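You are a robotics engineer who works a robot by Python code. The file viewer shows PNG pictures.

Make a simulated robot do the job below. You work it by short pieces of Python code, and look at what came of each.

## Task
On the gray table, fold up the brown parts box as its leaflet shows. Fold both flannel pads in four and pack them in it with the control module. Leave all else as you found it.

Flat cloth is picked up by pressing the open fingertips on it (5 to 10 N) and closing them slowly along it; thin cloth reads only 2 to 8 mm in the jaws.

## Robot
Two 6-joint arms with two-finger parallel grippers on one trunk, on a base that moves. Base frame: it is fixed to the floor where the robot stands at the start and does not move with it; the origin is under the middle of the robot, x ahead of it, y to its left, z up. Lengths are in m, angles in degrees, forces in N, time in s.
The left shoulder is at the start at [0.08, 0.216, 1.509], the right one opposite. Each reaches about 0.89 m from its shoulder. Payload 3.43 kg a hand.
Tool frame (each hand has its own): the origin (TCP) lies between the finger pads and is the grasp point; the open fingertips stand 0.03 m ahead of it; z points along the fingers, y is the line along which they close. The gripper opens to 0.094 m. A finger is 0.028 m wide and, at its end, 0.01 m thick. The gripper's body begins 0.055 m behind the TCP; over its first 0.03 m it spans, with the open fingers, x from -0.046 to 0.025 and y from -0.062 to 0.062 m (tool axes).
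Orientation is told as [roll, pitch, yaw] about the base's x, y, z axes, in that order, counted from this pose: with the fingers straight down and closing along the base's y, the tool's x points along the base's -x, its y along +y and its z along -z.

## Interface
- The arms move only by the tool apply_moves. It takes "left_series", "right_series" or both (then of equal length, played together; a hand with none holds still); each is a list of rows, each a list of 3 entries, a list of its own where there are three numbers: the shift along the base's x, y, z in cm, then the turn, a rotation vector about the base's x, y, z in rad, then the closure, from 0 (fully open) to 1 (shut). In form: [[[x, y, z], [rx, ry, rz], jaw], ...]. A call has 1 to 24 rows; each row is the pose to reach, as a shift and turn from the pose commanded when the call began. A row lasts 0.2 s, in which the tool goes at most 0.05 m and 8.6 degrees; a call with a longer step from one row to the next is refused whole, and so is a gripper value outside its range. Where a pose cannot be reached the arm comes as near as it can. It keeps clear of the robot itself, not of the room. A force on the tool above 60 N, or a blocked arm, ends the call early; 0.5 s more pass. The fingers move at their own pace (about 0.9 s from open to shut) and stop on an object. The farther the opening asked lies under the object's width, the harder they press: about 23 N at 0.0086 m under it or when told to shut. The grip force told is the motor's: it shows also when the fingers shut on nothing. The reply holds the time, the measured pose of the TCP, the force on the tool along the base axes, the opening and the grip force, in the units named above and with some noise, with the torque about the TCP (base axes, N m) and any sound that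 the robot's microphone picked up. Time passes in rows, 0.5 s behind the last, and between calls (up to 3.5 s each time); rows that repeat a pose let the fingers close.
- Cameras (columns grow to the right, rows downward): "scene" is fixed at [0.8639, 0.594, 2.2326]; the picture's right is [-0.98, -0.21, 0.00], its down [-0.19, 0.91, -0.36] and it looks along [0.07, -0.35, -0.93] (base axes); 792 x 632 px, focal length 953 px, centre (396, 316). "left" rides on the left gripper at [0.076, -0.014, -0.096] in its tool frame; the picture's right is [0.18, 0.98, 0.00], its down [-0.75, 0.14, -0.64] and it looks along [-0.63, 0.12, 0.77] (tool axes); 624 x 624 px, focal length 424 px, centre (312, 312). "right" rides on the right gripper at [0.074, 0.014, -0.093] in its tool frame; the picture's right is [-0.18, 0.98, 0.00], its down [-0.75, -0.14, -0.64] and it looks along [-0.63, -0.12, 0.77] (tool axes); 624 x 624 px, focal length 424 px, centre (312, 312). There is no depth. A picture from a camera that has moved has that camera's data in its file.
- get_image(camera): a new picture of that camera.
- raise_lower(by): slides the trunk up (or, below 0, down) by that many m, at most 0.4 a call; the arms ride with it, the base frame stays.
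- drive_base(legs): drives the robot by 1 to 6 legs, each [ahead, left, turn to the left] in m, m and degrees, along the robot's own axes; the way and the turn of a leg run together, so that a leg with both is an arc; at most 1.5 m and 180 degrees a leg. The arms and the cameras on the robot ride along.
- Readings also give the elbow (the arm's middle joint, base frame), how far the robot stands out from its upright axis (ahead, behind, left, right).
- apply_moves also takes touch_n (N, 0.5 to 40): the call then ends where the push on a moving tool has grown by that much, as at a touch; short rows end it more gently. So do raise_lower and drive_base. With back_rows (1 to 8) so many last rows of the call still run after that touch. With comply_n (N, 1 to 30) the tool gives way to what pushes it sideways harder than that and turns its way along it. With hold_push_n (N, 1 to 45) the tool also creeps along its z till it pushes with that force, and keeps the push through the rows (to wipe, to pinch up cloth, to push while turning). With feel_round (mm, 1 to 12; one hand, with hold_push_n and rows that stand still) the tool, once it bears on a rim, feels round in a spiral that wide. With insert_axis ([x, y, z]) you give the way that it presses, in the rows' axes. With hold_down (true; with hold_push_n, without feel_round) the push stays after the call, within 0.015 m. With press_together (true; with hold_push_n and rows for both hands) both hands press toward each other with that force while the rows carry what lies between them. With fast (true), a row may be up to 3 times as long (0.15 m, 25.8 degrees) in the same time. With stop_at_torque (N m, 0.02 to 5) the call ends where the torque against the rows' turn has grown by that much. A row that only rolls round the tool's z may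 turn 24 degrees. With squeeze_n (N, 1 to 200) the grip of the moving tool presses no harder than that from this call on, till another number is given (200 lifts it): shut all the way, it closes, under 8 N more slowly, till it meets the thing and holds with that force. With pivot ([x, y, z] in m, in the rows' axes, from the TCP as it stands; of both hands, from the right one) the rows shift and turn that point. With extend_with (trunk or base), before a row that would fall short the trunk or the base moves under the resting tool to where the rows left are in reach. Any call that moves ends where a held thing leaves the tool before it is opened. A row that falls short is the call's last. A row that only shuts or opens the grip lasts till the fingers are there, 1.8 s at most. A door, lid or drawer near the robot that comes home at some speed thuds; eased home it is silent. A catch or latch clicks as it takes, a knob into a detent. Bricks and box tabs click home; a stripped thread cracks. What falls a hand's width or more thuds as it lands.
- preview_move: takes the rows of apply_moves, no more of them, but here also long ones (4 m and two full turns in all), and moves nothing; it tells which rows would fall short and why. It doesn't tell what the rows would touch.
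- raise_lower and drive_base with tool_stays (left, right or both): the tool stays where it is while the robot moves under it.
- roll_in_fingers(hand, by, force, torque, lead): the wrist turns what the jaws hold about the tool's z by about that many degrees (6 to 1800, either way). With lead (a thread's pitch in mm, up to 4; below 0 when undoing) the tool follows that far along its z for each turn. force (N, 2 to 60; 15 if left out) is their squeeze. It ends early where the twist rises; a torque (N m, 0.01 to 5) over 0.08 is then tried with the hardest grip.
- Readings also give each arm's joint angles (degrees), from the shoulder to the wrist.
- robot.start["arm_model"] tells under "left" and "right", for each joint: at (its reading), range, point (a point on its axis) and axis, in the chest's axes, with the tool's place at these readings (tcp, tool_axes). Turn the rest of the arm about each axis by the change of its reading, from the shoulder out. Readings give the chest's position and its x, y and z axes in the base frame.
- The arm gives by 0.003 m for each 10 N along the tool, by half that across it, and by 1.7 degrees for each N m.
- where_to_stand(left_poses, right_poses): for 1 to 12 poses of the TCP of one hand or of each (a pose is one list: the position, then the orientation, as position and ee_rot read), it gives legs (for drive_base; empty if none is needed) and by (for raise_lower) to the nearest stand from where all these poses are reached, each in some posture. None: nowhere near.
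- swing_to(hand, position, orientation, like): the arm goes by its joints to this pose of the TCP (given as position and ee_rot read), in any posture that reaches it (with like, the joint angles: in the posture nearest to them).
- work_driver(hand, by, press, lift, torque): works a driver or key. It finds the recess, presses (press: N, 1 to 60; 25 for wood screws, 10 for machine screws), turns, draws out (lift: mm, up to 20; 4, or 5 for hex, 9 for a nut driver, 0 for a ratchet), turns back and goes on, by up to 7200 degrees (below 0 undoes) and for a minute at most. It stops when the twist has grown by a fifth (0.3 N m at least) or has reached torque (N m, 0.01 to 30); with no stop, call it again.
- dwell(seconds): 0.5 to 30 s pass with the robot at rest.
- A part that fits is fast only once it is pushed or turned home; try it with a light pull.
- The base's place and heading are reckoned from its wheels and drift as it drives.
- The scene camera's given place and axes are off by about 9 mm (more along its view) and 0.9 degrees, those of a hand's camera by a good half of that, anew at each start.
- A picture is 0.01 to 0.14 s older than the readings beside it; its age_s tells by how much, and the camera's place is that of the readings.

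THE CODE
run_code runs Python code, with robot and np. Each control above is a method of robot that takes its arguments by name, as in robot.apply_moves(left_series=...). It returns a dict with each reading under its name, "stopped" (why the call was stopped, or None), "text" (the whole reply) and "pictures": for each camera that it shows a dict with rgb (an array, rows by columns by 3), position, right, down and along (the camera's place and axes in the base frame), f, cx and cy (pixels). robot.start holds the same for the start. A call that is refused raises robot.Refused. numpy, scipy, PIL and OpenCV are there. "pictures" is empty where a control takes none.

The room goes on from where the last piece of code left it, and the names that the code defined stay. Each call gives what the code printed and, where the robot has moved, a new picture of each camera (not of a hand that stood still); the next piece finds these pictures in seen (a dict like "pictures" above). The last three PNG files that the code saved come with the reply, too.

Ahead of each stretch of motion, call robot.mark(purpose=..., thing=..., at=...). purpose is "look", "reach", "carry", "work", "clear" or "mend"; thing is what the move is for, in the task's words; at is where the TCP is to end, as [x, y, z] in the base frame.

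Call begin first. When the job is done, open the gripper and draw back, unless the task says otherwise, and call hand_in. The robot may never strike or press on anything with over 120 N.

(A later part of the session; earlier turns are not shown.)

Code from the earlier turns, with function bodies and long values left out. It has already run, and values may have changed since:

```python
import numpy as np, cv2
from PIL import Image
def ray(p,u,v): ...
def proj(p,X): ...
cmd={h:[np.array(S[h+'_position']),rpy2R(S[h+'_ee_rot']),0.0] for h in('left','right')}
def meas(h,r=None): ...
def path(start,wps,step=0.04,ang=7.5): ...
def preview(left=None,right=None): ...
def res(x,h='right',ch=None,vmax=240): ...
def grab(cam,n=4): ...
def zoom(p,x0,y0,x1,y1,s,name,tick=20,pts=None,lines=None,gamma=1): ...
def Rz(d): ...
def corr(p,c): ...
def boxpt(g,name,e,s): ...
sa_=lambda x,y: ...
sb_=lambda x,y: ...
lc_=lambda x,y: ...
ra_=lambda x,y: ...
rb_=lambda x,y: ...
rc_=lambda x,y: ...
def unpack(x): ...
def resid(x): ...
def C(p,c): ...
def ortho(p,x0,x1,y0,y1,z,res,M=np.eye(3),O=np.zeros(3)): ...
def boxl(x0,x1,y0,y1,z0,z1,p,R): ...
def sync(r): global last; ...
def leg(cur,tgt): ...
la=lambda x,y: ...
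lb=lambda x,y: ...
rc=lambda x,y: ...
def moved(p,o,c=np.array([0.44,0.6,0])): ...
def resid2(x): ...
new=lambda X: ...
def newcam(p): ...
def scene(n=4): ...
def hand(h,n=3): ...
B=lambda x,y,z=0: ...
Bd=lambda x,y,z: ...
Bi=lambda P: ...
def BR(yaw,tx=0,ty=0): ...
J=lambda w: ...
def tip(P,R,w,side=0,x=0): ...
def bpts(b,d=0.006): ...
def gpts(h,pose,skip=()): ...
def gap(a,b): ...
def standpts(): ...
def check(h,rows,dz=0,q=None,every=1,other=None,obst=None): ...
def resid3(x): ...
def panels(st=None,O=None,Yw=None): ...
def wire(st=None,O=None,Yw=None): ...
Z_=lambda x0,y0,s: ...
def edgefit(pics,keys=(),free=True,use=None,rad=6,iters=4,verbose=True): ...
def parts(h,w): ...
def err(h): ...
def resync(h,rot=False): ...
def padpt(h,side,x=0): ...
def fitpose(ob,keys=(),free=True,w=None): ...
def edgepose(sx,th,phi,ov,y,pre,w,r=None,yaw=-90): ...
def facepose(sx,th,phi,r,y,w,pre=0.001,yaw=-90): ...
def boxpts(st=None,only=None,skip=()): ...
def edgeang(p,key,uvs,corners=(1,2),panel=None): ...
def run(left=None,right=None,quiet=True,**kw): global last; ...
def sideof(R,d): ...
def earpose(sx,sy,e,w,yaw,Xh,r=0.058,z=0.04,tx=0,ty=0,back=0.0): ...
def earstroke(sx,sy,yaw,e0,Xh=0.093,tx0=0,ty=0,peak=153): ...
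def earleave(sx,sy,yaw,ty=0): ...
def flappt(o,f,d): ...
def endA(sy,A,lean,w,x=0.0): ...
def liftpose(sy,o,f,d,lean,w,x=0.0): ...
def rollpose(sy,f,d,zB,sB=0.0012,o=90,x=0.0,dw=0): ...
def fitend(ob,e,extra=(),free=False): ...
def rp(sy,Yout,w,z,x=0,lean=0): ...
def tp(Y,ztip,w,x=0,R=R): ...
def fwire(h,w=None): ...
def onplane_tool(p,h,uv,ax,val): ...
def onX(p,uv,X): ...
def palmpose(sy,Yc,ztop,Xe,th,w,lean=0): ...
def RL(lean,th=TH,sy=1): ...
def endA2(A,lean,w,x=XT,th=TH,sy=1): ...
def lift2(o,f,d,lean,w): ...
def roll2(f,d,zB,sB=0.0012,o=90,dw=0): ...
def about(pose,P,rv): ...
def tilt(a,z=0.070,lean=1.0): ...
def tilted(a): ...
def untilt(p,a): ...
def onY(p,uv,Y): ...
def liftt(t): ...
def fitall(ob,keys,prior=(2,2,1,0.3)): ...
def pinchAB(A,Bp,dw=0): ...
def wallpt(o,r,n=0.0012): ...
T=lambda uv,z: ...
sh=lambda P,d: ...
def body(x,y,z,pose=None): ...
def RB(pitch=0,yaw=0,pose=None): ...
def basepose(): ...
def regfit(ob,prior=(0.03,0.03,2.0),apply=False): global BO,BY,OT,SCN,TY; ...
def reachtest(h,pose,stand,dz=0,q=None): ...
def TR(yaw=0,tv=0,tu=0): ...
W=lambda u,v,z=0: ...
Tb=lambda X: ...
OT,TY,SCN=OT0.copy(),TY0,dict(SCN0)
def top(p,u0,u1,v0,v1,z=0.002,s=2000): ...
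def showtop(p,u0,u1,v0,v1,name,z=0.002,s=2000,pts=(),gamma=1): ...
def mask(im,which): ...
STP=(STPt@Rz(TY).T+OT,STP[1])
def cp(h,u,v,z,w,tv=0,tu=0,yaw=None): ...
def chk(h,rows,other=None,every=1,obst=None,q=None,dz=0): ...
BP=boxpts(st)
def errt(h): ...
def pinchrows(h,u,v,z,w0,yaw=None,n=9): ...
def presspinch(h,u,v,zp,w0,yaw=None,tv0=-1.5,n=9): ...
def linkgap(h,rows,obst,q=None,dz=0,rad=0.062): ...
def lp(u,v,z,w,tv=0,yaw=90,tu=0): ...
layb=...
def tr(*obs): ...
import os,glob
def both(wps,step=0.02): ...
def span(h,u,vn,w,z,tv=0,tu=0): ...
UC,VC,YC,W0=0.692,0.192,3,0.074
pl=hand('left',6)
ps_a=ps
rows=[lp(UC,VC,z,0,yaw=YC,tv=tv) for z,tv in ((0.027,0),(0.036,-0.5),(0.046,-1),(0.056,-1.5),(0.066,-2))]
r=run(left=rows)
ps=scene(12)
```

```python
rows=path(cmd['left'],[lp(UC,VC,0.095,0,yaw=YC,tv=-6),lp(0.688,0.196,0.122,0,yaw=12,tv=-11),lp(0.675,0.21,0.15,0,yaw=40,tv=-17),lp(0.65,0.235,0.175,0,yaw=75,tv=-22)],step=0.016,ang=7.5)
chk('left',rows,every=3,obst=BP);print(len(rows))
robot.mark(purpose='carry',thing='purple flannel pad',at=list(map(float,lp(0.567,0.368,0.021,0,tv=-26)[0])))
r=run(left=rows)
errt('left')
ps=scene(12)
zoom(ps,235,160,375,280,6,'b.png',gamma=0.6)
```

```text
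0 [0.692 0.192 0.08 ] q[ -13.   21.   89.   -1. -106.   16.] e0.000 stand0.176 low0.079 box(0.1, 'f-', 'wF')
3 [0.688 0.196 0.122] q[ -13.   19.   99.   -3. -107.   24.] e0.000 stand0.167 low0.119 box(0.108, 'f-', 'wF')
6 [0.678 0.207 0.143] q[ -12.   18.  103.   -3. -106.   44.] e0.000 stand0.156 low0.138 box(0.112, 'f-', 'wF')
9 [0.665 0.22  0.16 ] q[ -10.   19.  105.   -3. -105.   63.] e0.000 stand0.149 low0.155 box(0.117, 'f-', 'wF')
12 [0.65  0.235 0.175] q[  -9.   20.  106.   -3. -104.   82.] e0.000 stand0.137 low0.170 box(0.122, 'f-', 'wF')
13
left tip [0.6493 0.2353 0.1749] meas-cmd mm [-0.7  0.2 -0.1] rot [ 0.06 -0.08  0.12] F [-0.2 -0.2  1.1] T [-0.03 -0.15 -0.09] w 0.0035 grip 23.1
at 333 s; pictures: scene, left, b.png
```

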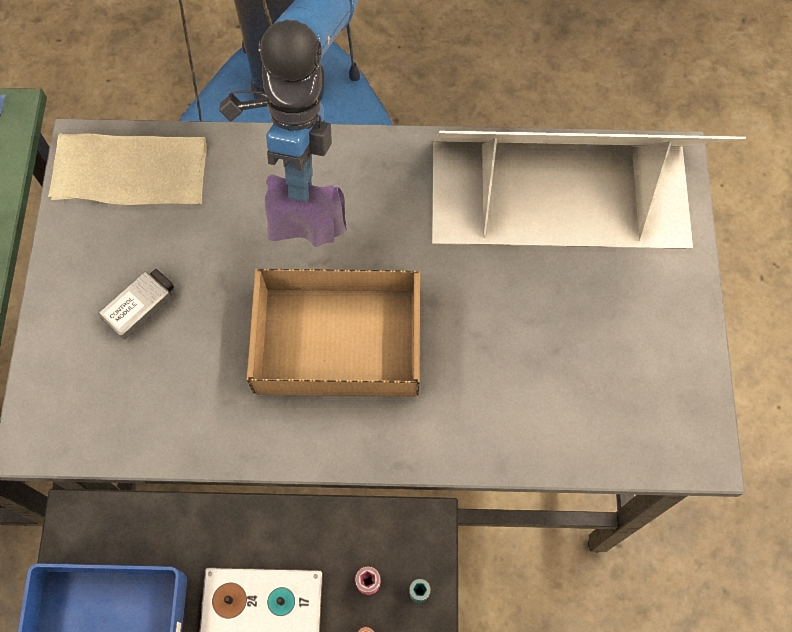

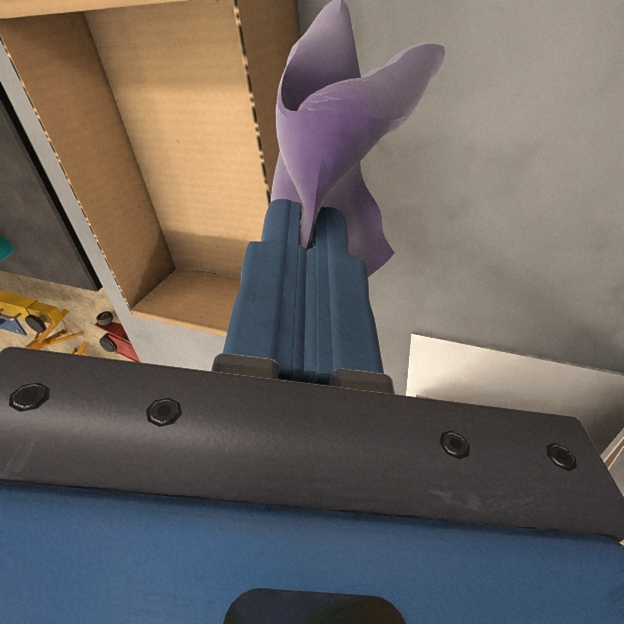

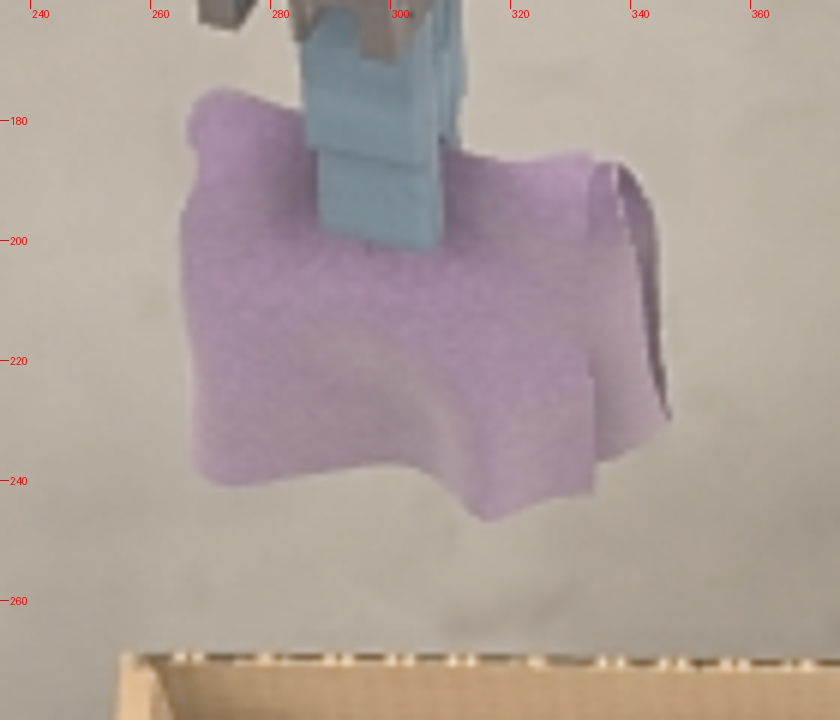

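```python
pl=hand('left',4)
T=meas('left')[0]+meas('left')[1]@[0,0,0.03]
def onsph(p,uv,c,r):
    o,d=ray(p,*uv);d=d/np.linalg.norm(d);b=(c-o)@d;q=b*b-((c-o)@(c-o)-r*r)
    return o+d*(b+np.sqrt(max(q,0))),q>0
for nm,uv,r_ in (('near fold corner',(443,47),0.107),('far fold corner',(340,0),0.107),('near open corner',(394,253),0.107),('apex',(296,110),0.07)):
    X,ok=onsph(pl,uv,T,r_);print(nm,(Rz(TY+75-90).T@(X-T)).round(3),ok,proj(ps,X).round())
print(tr((pl,(340,0)),(ps,(268,239))),Tb(T))
print(layb if 'layb' in globals() else '')
```

```text
near fold corner [ 0.049 -0.015 -0.094] True [281. 210.]
far fold corner [ 0.056  0.03  -0.086] True [266. 232.]
near open corner [-0.052 -0.027 -0.09 ] True [346. 218.]
apex [ 0.019  0.032 -0.059] True [287. 231.]
(array([0.71 , 0.255, 0.074]), array([0., 0.]), 0.119) [0.6493 0.2353 0.1749]
[(array([1.0857, 0.125 , 1.0816]), array([[ 0.9856,  0.1432, -0.0895],
       [ 0.1689, -0.8359,  0.5223],
       [-0.    , -0.5299, -0.848 ]]), 1.0), (array([1.08  , 0.1582, 1.0408]), array([[ 0.9856,  0.1383, -0.0969],
       [ 0.1689, -0.8074,  0.5653],
       [-0.    , -0.5736, -0.8192]]), 1.0), (array([1.0755, 0.1848, 1.0008]), array([[ 0.9856,  0.1383, -0.0969],
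       [ 0.1689, -0.8074,  0.5653],
       [-0.    , -0.5736, -0.8192]]), 1.0), (array([1.0762, 0.1809, 0.9818]), array([[ 0.9856,  0.1383, -0.0969],
       [ 0.1689, -0.8074,  0.5653],
       [-0.    , -0.5736, -0.8192]]), 1.0), (array([1.0803, 0.1567, 0.9571]), array([[ 0.9856,  0.14  , -0.0944],
       [ 0.1689, -0.8171,  0.5512],
       [-0.    , -0.5592, -0.829 ]]), 1.0), (array([1.0844, 0.1329, 0.9336]), array([[ 0.9856,  0.1432, -0.0895],
       [ 0.1689, -0.8359,  0.5223],
       [-0.    , -0.5299, -0.848 ]]), 1.0), (array([1.088 , 0.1116, 0.9134]), array([[ 0.9856,  0.1477, -0.0819],
       [ 0.1689, -0.8621,  0.4778],
       [-0.    , -0.4848, -0.8746]]), 1.0), (array([1.0907, 0.0962, 0.8992]), array([[ 0.9856,  0.1518, -0.074 ],
       [ 0.1689, -0.8859,  0.4321],
       [-0.    , -0.4384, -0.8988]]), 1.0)]
at 333 s; pictures: none, as the robot has not moved
```

```python
UB=0.568
def boxlay(UB,dzs=0):
    wp=[(0.40,0.205,-38),(0.45,0.203,-46),(0.49,0.195,-53),(0.508,0.178,-57),(0.503,0.158,-58),(0.488,0.136,-57),(0.468,0.114,-55),(0.446,0.093,-51),(0.423,0.074,-45),(0.401,0.058,-38),(0.381,0.045+dzs/2,-31),(0.366,0.033+dzs,-25),(0.363,0.021+dzs,-22)]
    return [lp(UB,v,z,0,tv=tv) for v,z,tv in wp]
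rows=path(cmd['left'],[lp(0.61,0.30,0.198,0,tv=-28)]+boxlay(UB),step=0.036,ang=8.2)
print(len(rows));chk('left',rows,obst=BP);print(linkgap('left',rows,STP),linkgap('left',rows,BP))
preview(left=rows)
```

```text
20
0 [0.637 0.257 0.183] q[  -7.   22.  103.   -2. -101.   85.] e0.000 stand0.127 low0.178 box(0.121, 'f+', 'wF')
1 [0.623 0.278 0.19 ] q[ -5.  24. 101.  -2. -99.  89.] e0.000 stand0.119 low0.185 box(0.119, 'f+', 'wF')
2 [0.61  0.3   0.198] q[ -3.  26.  98.  -1. -96.  92.] e0.000 stand0.115 low0.193 box(0.122, 'f+', 'wF')
3 [0.596 0.333 0.2  ] q[ -1.  29.  92.  -1. -90.  91.] e0.000 stand0.112 low0.195 box(0.124, 'f+', 'wF')
4 [0.582 0.367 0.203] q[  0.  32.  86.   0. -83.  90.] e0.000 stand0.114 low0.197 box(0.135, 'f+', 'wF')
5 [0.568 0.4   0.205] q[  2.  35.  80.   1. -77.  88.] e0.000 stand0.119 low0.199 box(0.14, 'f+', 'iR')
6 [0.568 0.425 0.204] q[  2.  36.  75.   1. -69.  88.] e0.000 stand0.123 low0.197 box(0.138, 'f+', 'iR')
7 [0.568 0.45  0.203] q[  2.  38.  69.   1. -61.  88.] e0.000 stand0.125 low0.196 box(0.13, 'f+', 'wN')
8 [0.568 0.47  0.199] q[  2.  40.  64.   2. -54.  88.] e0.000 stand0.121 low0.191 box(0.121, 'f+', 'wN')
9 [0.568 0.49  0.195] q[  2.  42.  57.   2. -46.  88.] e0.000 stand0.115 low0.187 box(0.115, 'f+', 'wN')
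10 [0.568 0.508 0.178] q[  2.  44.  48.   3. -35.  87.] e0.000 stand0.107 low0.170 box(0.099, 'f+', 'wN')
11 [0.568 0.503 0.158] q[  2.  43.  46.   3. -31.  87.] e0.000 stand0.097 low0.150 box(0.078, 'f+', 'wN')
12 [0.568 0.488 0.136] q[  2.  40.  47.   3. -31.  87.] e0.000 stand0.088 low0.128 box(0.055, 'f+', 'wN')
13 [0.568 0.468 0.114] q[  2.  37.  51.   3. -33.  87.] e0.000 stand0.082 low0.106 box(0.04, 'f+', 'wN')
14 [0.568 0.446 0.093] q[  2.  34.  54.   2. -37.  87.] e0.000 stand0.077 low0.085 box(0.042, 'f-', 'wN')
15 [0.568 0.423 0.074] q[  2.  33.  56.   2. -44.  87.] e0.000 stand0.073 low0.067 box(0.032, 'body', 'wF')
16 [0.568 0.401 0.058] q[  2.  32.  57.   1. -52.  88.] e0.000 stand0.071 low0.052 box(0.021, 'body', 'wF')
17 [0.568 0.381 0.045] q[  2.  33.  57.   1. -59.  88.] e0.000 stand0.071 low0.040 box(0.022, 'body', 'wF')
18 [0.568 0.366 0.033] q[  2.  35.  54.   1. -64.  88.] e0.000 stand0.075 low0.029 box(0.022, 'F+', 'wF')
19 [0.568 0.363 0.021] q[  2.  37.  48.   1. -63.  88.] e0.000 stand0.08 low0.017 box(0.015, 'f+', 'floor')
0.044 0.04
every row is in reach
at 333 s; pictures: scene
```

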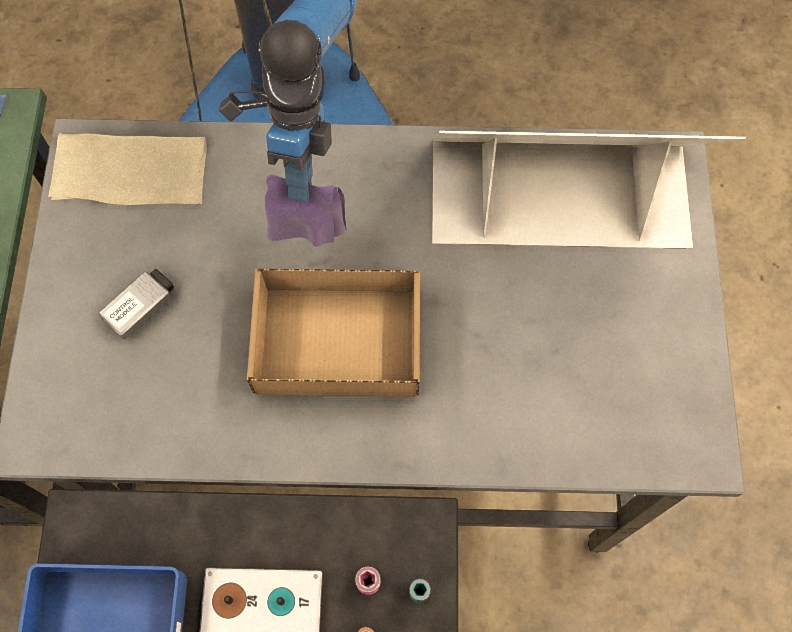

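```python
ROWS=rows
r=run(left=ROWS[:11])
errt('left')
ps=scene(8)
zoom(ps,290,300,440,430,6,'b.png',gamma=0.7)
```

```text
left tip [0.5677 0.5082 0.1771] meas-cmd mm [-0.2  0.3 -0.8] rot [-0.2   0.2   0.18] F [1.  1.3 0.5] T [-0.22 -0.16  0.31] w 0.0034 grip 22.9
at 337 s; pictures: scene, left, b.png
```

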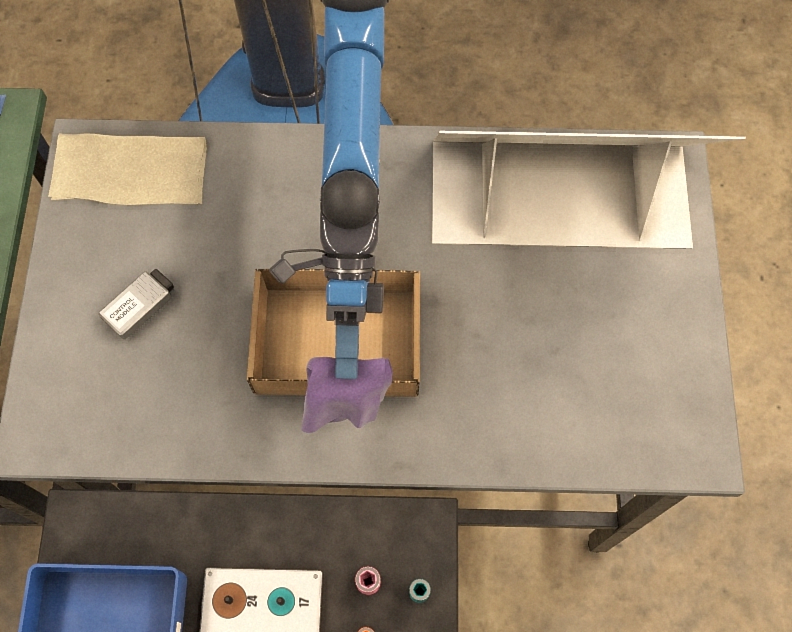

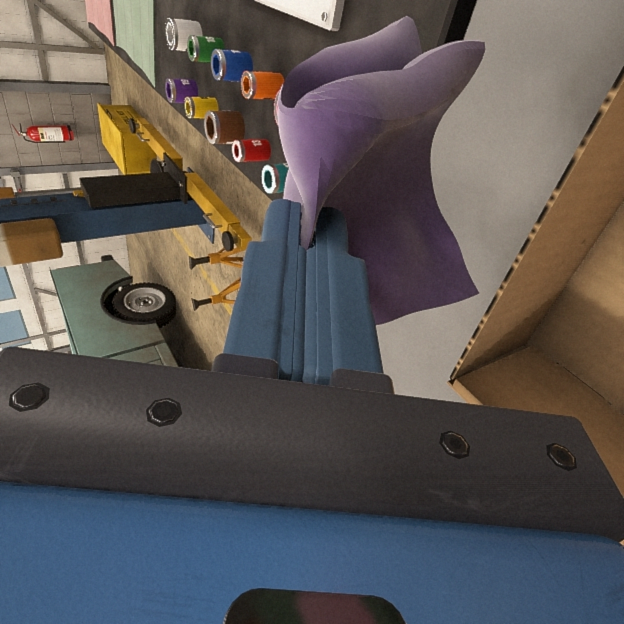

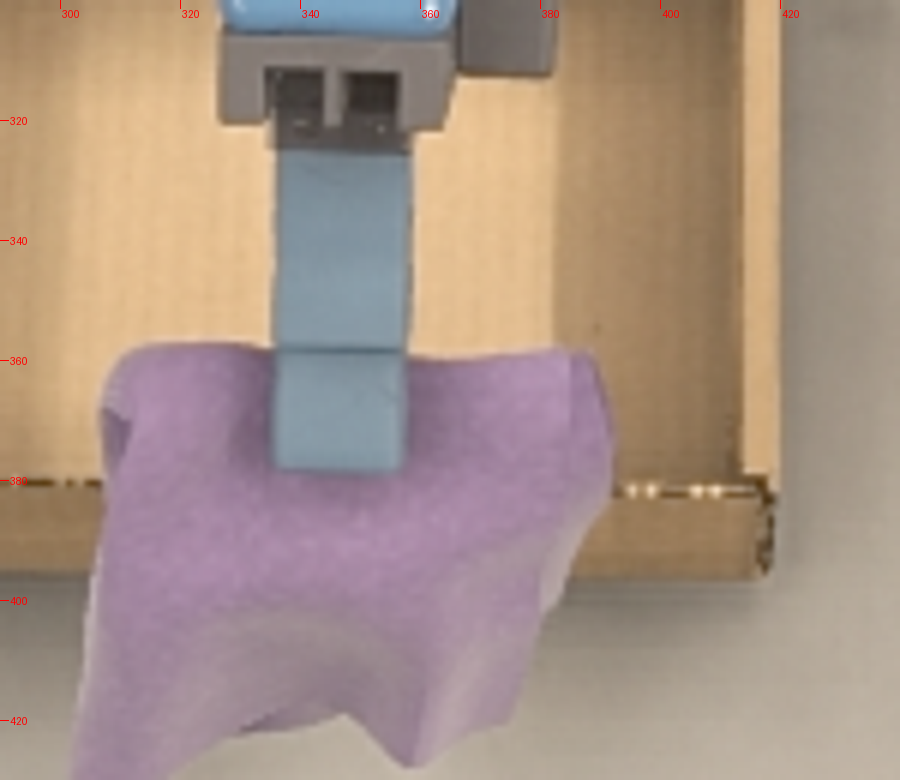

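```python
pl=hand('left',4)
T=meas('left')[0]+meas('left')[1]@[0,0,0.03]
for nm,uv in (('near fold corner',(484,42)),('far fold corner',(408,16)),('near open corner',(479,293)),('edge mid',(431,160))):
    for r_ in ((0.107,0.12) if 'corner' in nm else (0.085,0.1)):
        X,ok=onsph(pl,uv,T,r_);print(nm,r_,Tb(X).round(3),ok,proj(ps,X).round())
print(tr((pl,(408,16)),(ps,(303,431))))
```

```text
near fold corner 0.107 [0.63  0.529 0.093] True [309. 410.]
near fold corner 0.12 [0.629 0.54  0.079] True [311. 420.]
far fold corner 0.107 [0.632 0.559 0.108] True [306. 428.]
far fold corner 0.12 [0.631 0.57  0.096] True [307. 438.]
near open corner 0.107 [0.532 0.488 0.078] True [380. 387.]
near open corner 0.12 [0.524 0.494 0.066] True [386. 393.]
edge mid 0.085 [0.583 0.531 0.096] True [343. 411.]
edge mid 0.1 [0.577 0.541 0.083] True [347. 421.]
(array([0.634, 0.562, 0.105]), array([0.0023, 0.0023]), 0.112)
at 337 s; pictures: none, as the robot has not moved
```

```python
rows=[lp(UB,0.512,0.166,0,tv=-59),lp(UB,0.506,0.151,0,tv=-59),lp(UB,0.489,0.133,0,tv=-57)]+boxlay(UB)[6:12]
preview(left=rows)
r=run(left=rows)
errt('left')
ps=scene(8)
zoom(ps,270,260,440,410,6,'b.png',gamma=0.7)
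```

```text
every row is in reach
left tip [0.5673 0.366  0.033 ] meas-cmd mm [-0.8  0.   0. ] rot [-0.1  -0.2   0.08] F [0.2 0.7 2.1] T [0.01 0.14 0.  ] w 0.0034 grip 23.1
at 339 s; pictures: scene, left, b.png
```

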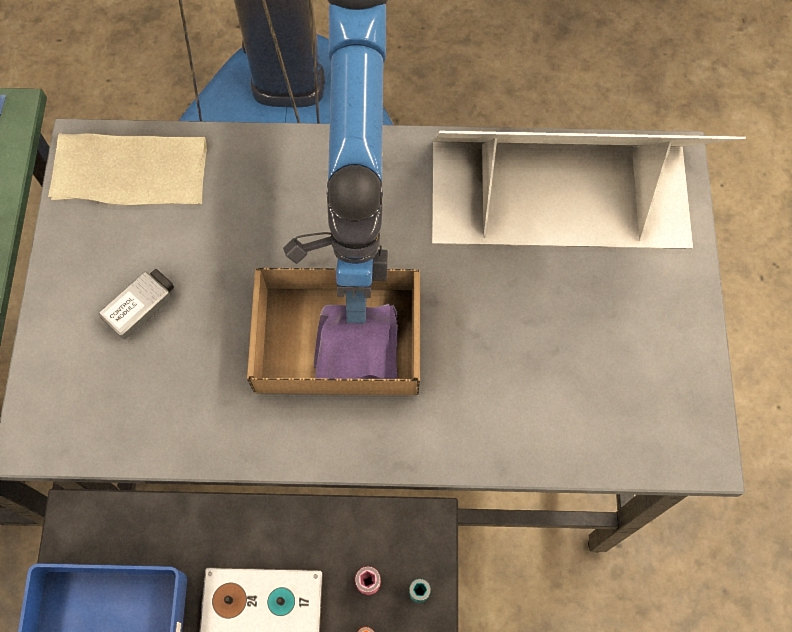

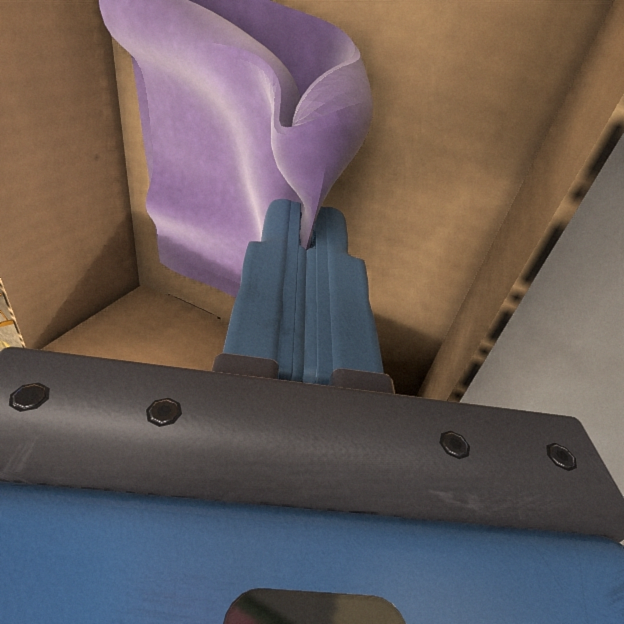

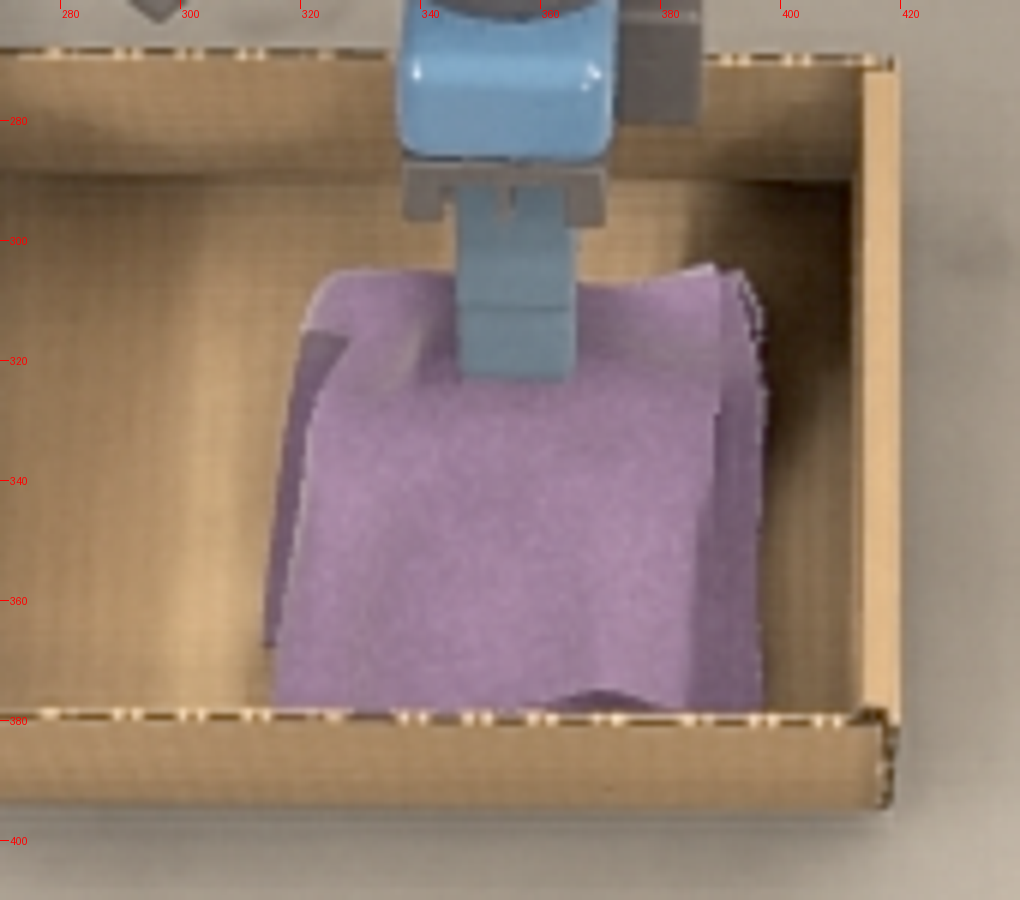

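```python
BP=(BP[0]+Rz(TY)@[0,-0.0025,0],BP[1])
rows=[lp(UB,0.358,0.025,0,tv=-25),lp(UB,0.357,0.018,0,tv=-24),lp(UB,0.357,0.016,0.008,tv=-23),lp(UB,0.357,0.016,0.016,tv=-22),lp(UB,0.356,0.019,0.018,tv=-20),lp(UB,0.353,0.03,0.018,tv=-20),lp(UB,0.349,0.045,0.018,tv=-20),lp(UB,0.347,0.065,0.018,tv=-20)]
chk('left',rows,obst=BP);preview(left=rows)
```

```text
0 [0.568 0.358 0.025] q[  2.  33.  55.   1. -63.  88.] e0.000 stand0.072 low0.021 box(0.014, 'F+', 'wF')
1 [0.568 0.357 0.018] q[  2.  34.  53.   1. -63.  88.] e0.000 stand0.074 low0.014 box(0.011, 'F+', 'wF')
2 [0.568 0.357 0.016] q[  2.  35.  51.   1. -63.  88.] e0.000 stand0.075 low0.011 box(0.008, 'F+', 'wF')
3 [0.568 0.357 0.016] q[  2.  36.  50.   1. -64.  88.] e0.000 stand0.077 low0.009 box(0.005, 'F+', 'wF')
4 [0.568 0.356 0.019] q[  2.  37.  48.   1. -66.  88.] e0.000 stand0.081 low0.013 box(0.007, 'F+', 'wF')
5 [0.568 0.353 0.03 ] q[  2.  36.  53.   1. -69.  88.] e0.000 stand0.08 low0.024 box(0.007, 'F+', 'wF')
6 [0.568 0.349 0.045] q[  2.  35.  58.   1. -72.  88.] e0.000 stand0.08 low0.039 box(0.009, 'F+', 'wF')
7 [0.568 0.347 0.065] q[  2.  34.  62.   1. -76.  88.] e0.000 stand0.084 low0.059 box(0.014, 'F+', 'wF')
every row is in reach
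at 339 s; pictures: scene
```

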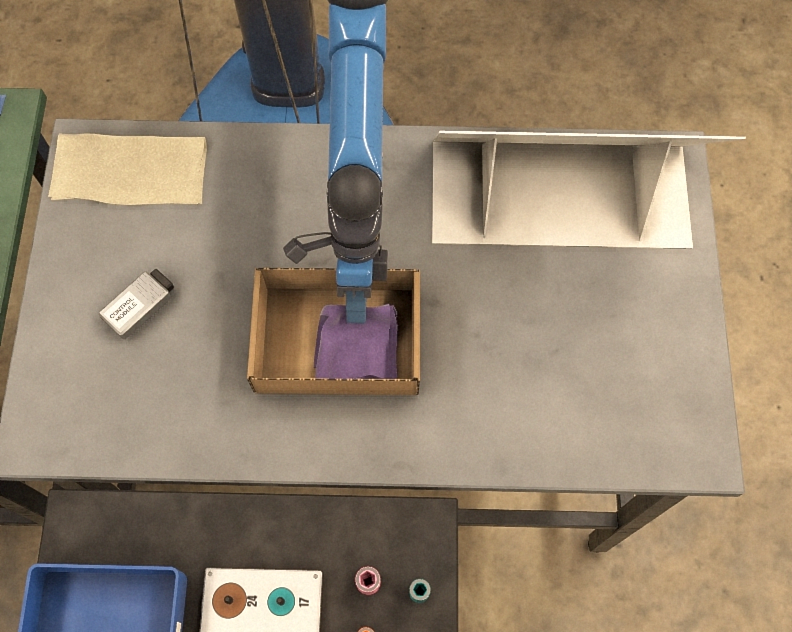

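```python
rows=[lp(UB,0.358,0.025,0,tv=-25),lp(UB,0.357,0.018,0,tv=-24),lp(UB,0.358,0.016,0.008,tv=-23),lp(UB,0.360,0.016,0.016,tv=-22),lp(UB,0.359,0.019,0.018,tv=-21),lp(UB,0.355,0.03,0.018,tv=-21),lp(UB,0.350,0.045,0.018,tv=-21),lp(UB,0.346,0.065,0.018,tv=-21),lp(UB+0.004,0.341,0.088,0.022,tv=-21)]
robot.mark(purpose='clear',thing='purple flannel pad',at=list(map(float,rows[-1][0])))
r=run(left=rows)
errt('left')
ps=scene(8)
zoom(ps,270,260,440,410,6,'b.png',gamma=0.7)
```

```text
left tip [0.5715 0.3405 0.0879] meas-cmd mm [-0.6 -0.6 -0.1] rot [ 0.2  -0.2   0.08] F [-0.6  1.3  1. ] T [-0.22  0.06  0.11] w 0.0218 grip 0.0
at 342 s; pictures: scene, left, b.png
```

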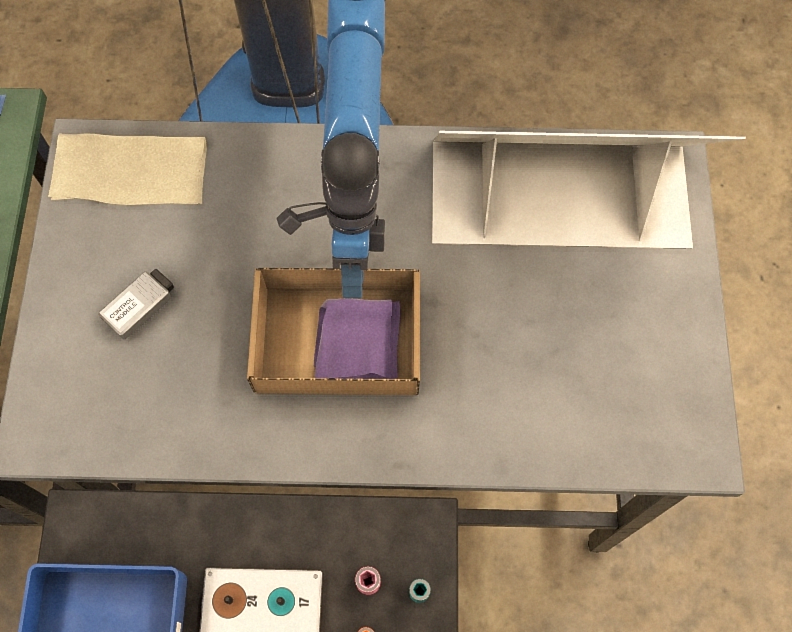

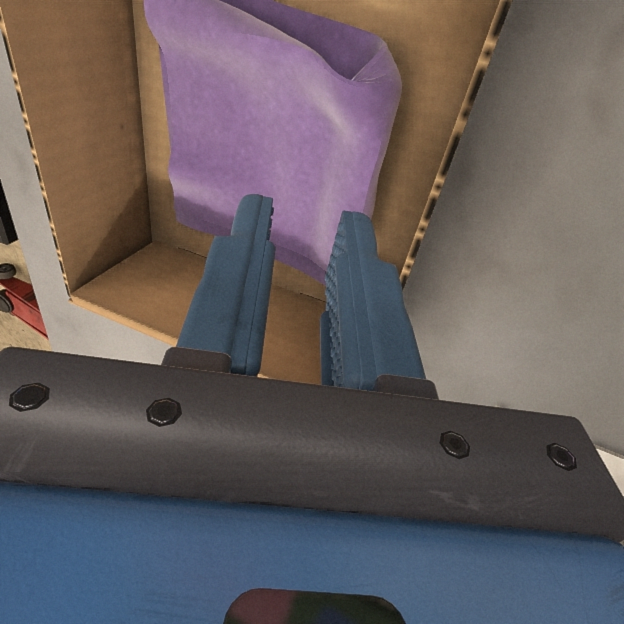

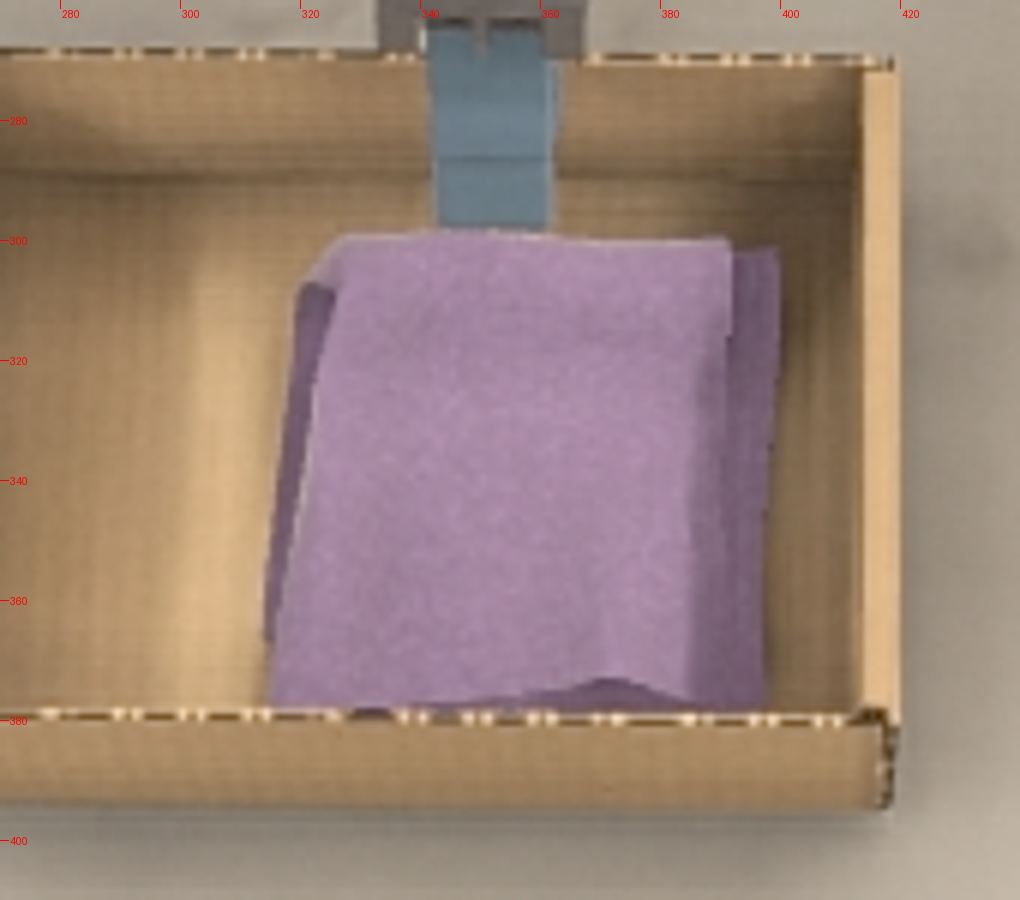

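```python
pl=hand('left',6)
print('loop top',tr((pl,(352,80)),(ps,(325.5,308))))
print('low fold',tr((pl,(387,42)),(ps,(319.5,308))))
print('top corner',tr((pl,(146,22)),(ps,(315.5,379))))
showtop(ps,0.46,0.76,0.28,0.52,'a.png',z=0.012,s=3000,gamma=0.7)
showtop(ps,0.80,1.13,0.0,0.2,'b.png',z=0.003,s=3000)
zoom(pl,120,0,430,300,3,'c.png',gamma=0.7)
```

```text
loop top (array([0.617, 0.35 , 0.037]), array([0.0028, 0.0028]), 0.069)
low fold (array([0.629, 0.344, 0.02 ]), array([0.0016, 0.0016]), 0.089)
top corner (array([0.621, 0.457, 0.021]), array([0.0103, 0.0103]), 0.143)
at 342 s; pictures: a.png, b.png, c.png
```

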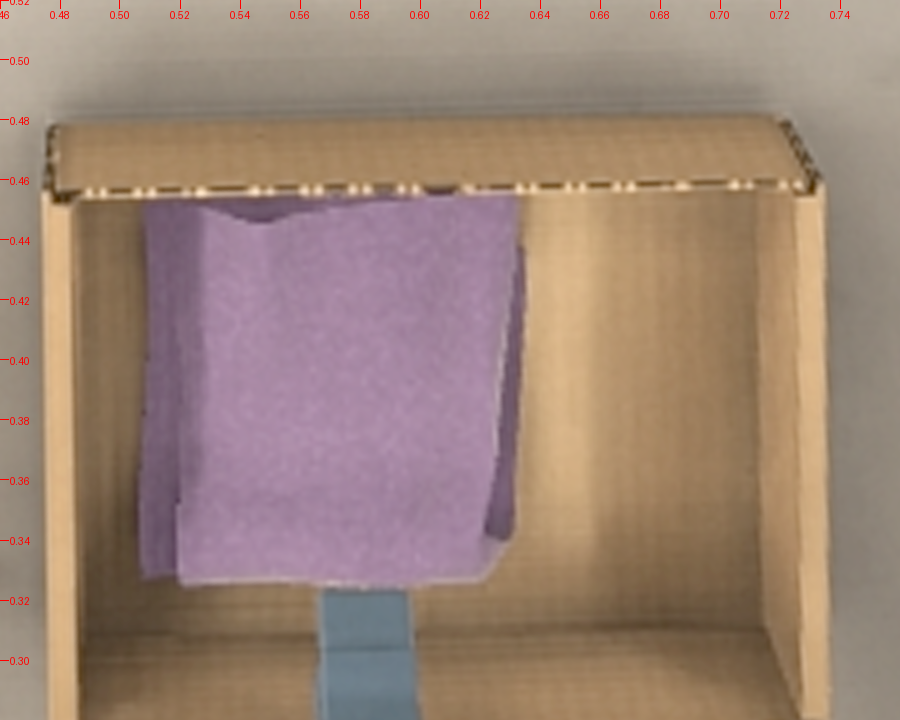

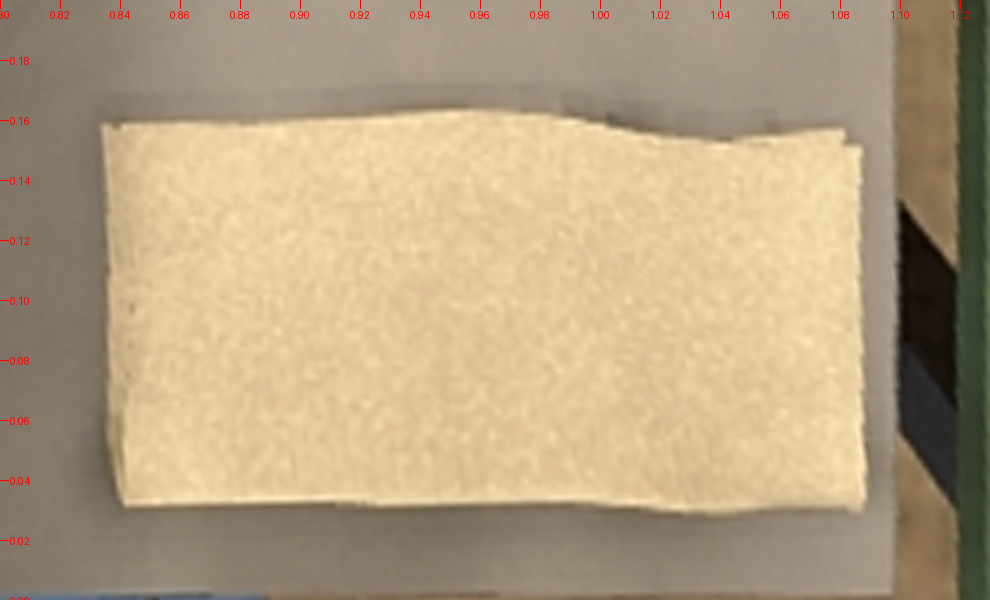

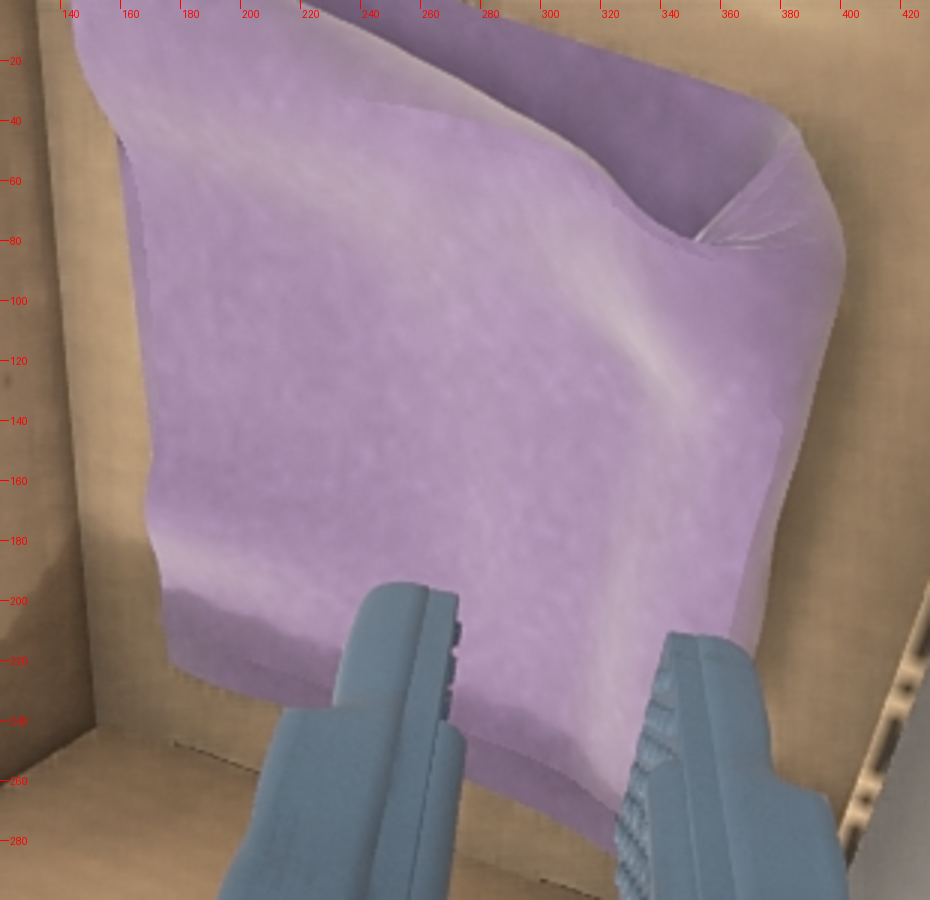

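```python
pat=[lp(0.592,0.346,0.075,0.016,tv=-19),lp(0.608,0.350,0.055,0.010,tv=-17),lp(0.612,0.351,0.036,0.008,tv=-16),lp(0.612,0.351,0.023,0.008,tv=-16),lp(0.612,0.351,0.015,0.008,tv=-16),lp(0.612,0.351,0.012,0.008,tv=-16)]
chk('left',pat,obst=BP);preview(left=pat)
UC,VC,YC,W0=0.9625,0.095,0,0.074
go=path(pat[-1],[lp(0.612,0.351,0.03,0.008,tv=-16),lp(0.615,0.347,0.065,0.012,tv=-17),lp(0.635,0.325,0.10,0.02,tv=-17,yaw=82),lp(0.72,0.25,0.11,0.04,tv=-14,yaw=55),lp(0.86,0.15,0.085,0.062,tv=-9,yaw=22),lp(UC-0.015,VC+0.006,0.05,W0,tv=-4,yaw=YC+2),lp(UC,VC,0.025,W0,tv=-1.5,yaw=YC)],step=0.042,ang=8.2)
print(len(go));chk('left',go,other=cmd['right'],every=2,obst=BP)
```

```text
0 [0.592 0.346 0.075] q[ -1.  35.  63.  -0. -79.  91.] e0.000 stand0.107 low0.069 box(0.022, 'F+', 'wF')
1 [0.608 0.35  0.055] q[ -2.  37.  55.  -1. -76.  92.] e0.000 stand0.124 low0.051 box(0.019, 'F+', 'wF')
2 [0.612 0.351 0.036] q[ -3.  39.  49.  -1. -72.  93.] e0.000 stand0.127 low0.032 box(0.016, 'F+', 'wF')
3 [0.612 0.351 0.023] q[ -3.  40.  46.  -1. -69.  93.] e0.000 stand0.125 low0.019 box(0.012, 'F+', 'wF')
4 [0.612 0.351 0.015] q[ -3.  40.  43.  -1. -67.  93.] e0.000 stand0.125 low0.011 box(0.009, 'f+', 'floor')
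5 [0.612 0.351 0.012] q[ -3.  40.  42.  -1. -67.  93.] e0.000 stand0.125 low0.008 box(0.006, 'f+', 'floor')
every row is in reach
17
Traceback (most recent call last):
  File "code203", line 5, in <module>
    print(len(go));chk('left',go,other=cmd['right'],every=2,obst=BP)
                   ~~~^^^^^^^^^^^^^^^^^^^^^^^^^^^^^^^^^^^^^^^^^^^^^^
  File "code144", line 13, in chk
    if other is not None: s_+=f' other{gap(G,gpts("left" if h=="right" else "right",other[min(i,len(other)-1)] if isinstance(other,list) else other))}'
                                             ~~~~^^^^^^^^^^^^^^^^^^^^^^^^^^^^^^^^^^^^^^^^^^^^^^^^^^^^^^^^^^^^^^^^^^^^^^^^^^^^^^^^^^^^^^^^^^^^^^^^^^^
  File "code21", line 38, in gpts
    q=bpts(b,0.004 if k[0] in 'fF' else 0.008);out.append(q@R.T+p);nm+=[k]*len(q)
                                                          ~^~~~
ValueError: matmul: Input operand 1 does not have enough dimensions (has 0, gufunc core with signature (n?,k),(k,m?)->(n?,m?) requires 1)
at 342 s; pictures: scene
```

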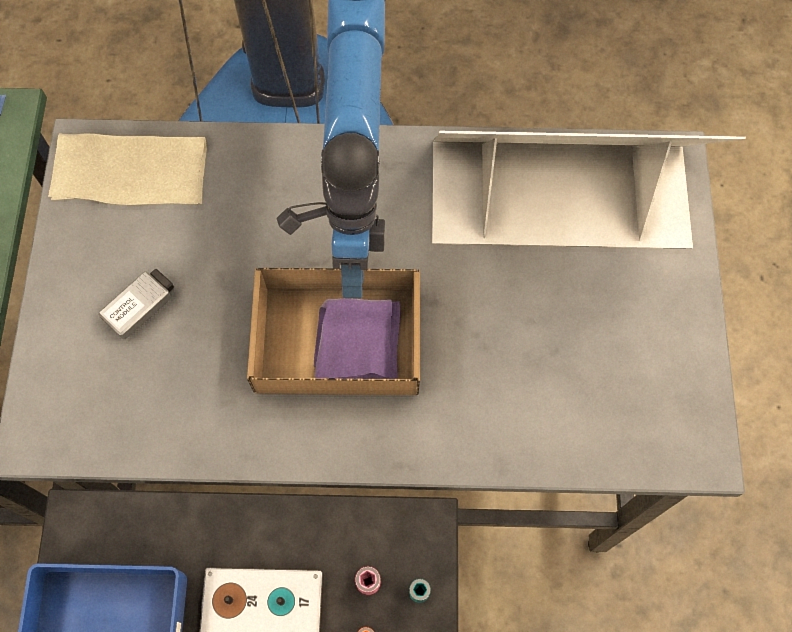

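```python
chk('left',go,other=tuple(cmd['right']),every=2,obst=BP)
robot.mark(purpose='work',thing='purple flannel pad (pat the fold flat)',at=list(map(float,pat[-1][0])))
r=run(left=pat[:3])
r=run(left=pat[3:],touch_n=6)
errt('left')
ps=scene(8)
zoom(ps,270,260,440,410,6,'b.png',gamma=0.7)
```

```text
0 [0.612 0.351 0.03 ] q[ -3.  39.  48.  -1. -71.  93.] e0.000 stand0.126 low0.026 other(0.459, 'cam', 'blk') box(0.014, 'F+', 'wF')
2 [0.625 0.336 0.083] q[ -4.  34.  65.  -1. -83.  90.] e0.000 stand0.135 low0.077 other(0.432, 'cam', 'blk') box(0.015, 'f+', 'wF')
4 [0.656 0.306 0.102] q[ -8.  31.  76.  -2. -90.  83.] e0.000 stand0.153 low0.095 other(0.387, 'cam', 'blk') box(0.028, 'f+', 'wF')
6 [0.699 0.269 0.107] q[-13.  27.  83.  -3. -96.  74.] e0.000 stand0.185 low0.100 other(0.331, 'cam', 'blk') box(0.042, 'f-', 'oL')
8 [0.748 0.23  0.105] q[-19.  24.  87.  -4. -99.  67.] e0.000 stand0.229 low0.097 other(0.271, 'cam', 'blk') box(0.066, 'f-', 'oL')
10 [0.804 0.19  0.095] q[ -27.   23.   88.   -5. -101.   61.] e0.000 stand0.281 low0.089 other(0.217, 'cam', 'blk') box(0.13, 'f+', 'wF')
12 [0.86  0.15  0.085] q[ -35.   22.   87.   -5. -102.   55.] e0.000 stand0.337 low0.081 other(0.176, 'cam', 'blk') box(0.182, 'f+', 'wF')
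14 [0.918 0.117 0.062] q[-41.  25.  79.  -4. -99.  49.] e0.000 stand0.398 low0.059 other(0.135, 'body', 'blk') box(0.231, 'F+', 'oL')
16 [0.962 0.095 0.025] q[-45.  30.  65.  -1. -94.  45.] e0.000 stand0.445 low0.025 other(0.104, 'wrist', 'blk') box(0.266, 'body', 'oL')
left tip [0.612  0.351  0.0117] meas-cmd mm [ 0.   0.1 -0.2] rot [-0.1   0.1   0.08] F [-0.2  1.6  2.4] T [-0.39 -0.03  0.2 ] w 0.0075 grip 0.0
at 344 s; pictures: scene, left, b.png
```

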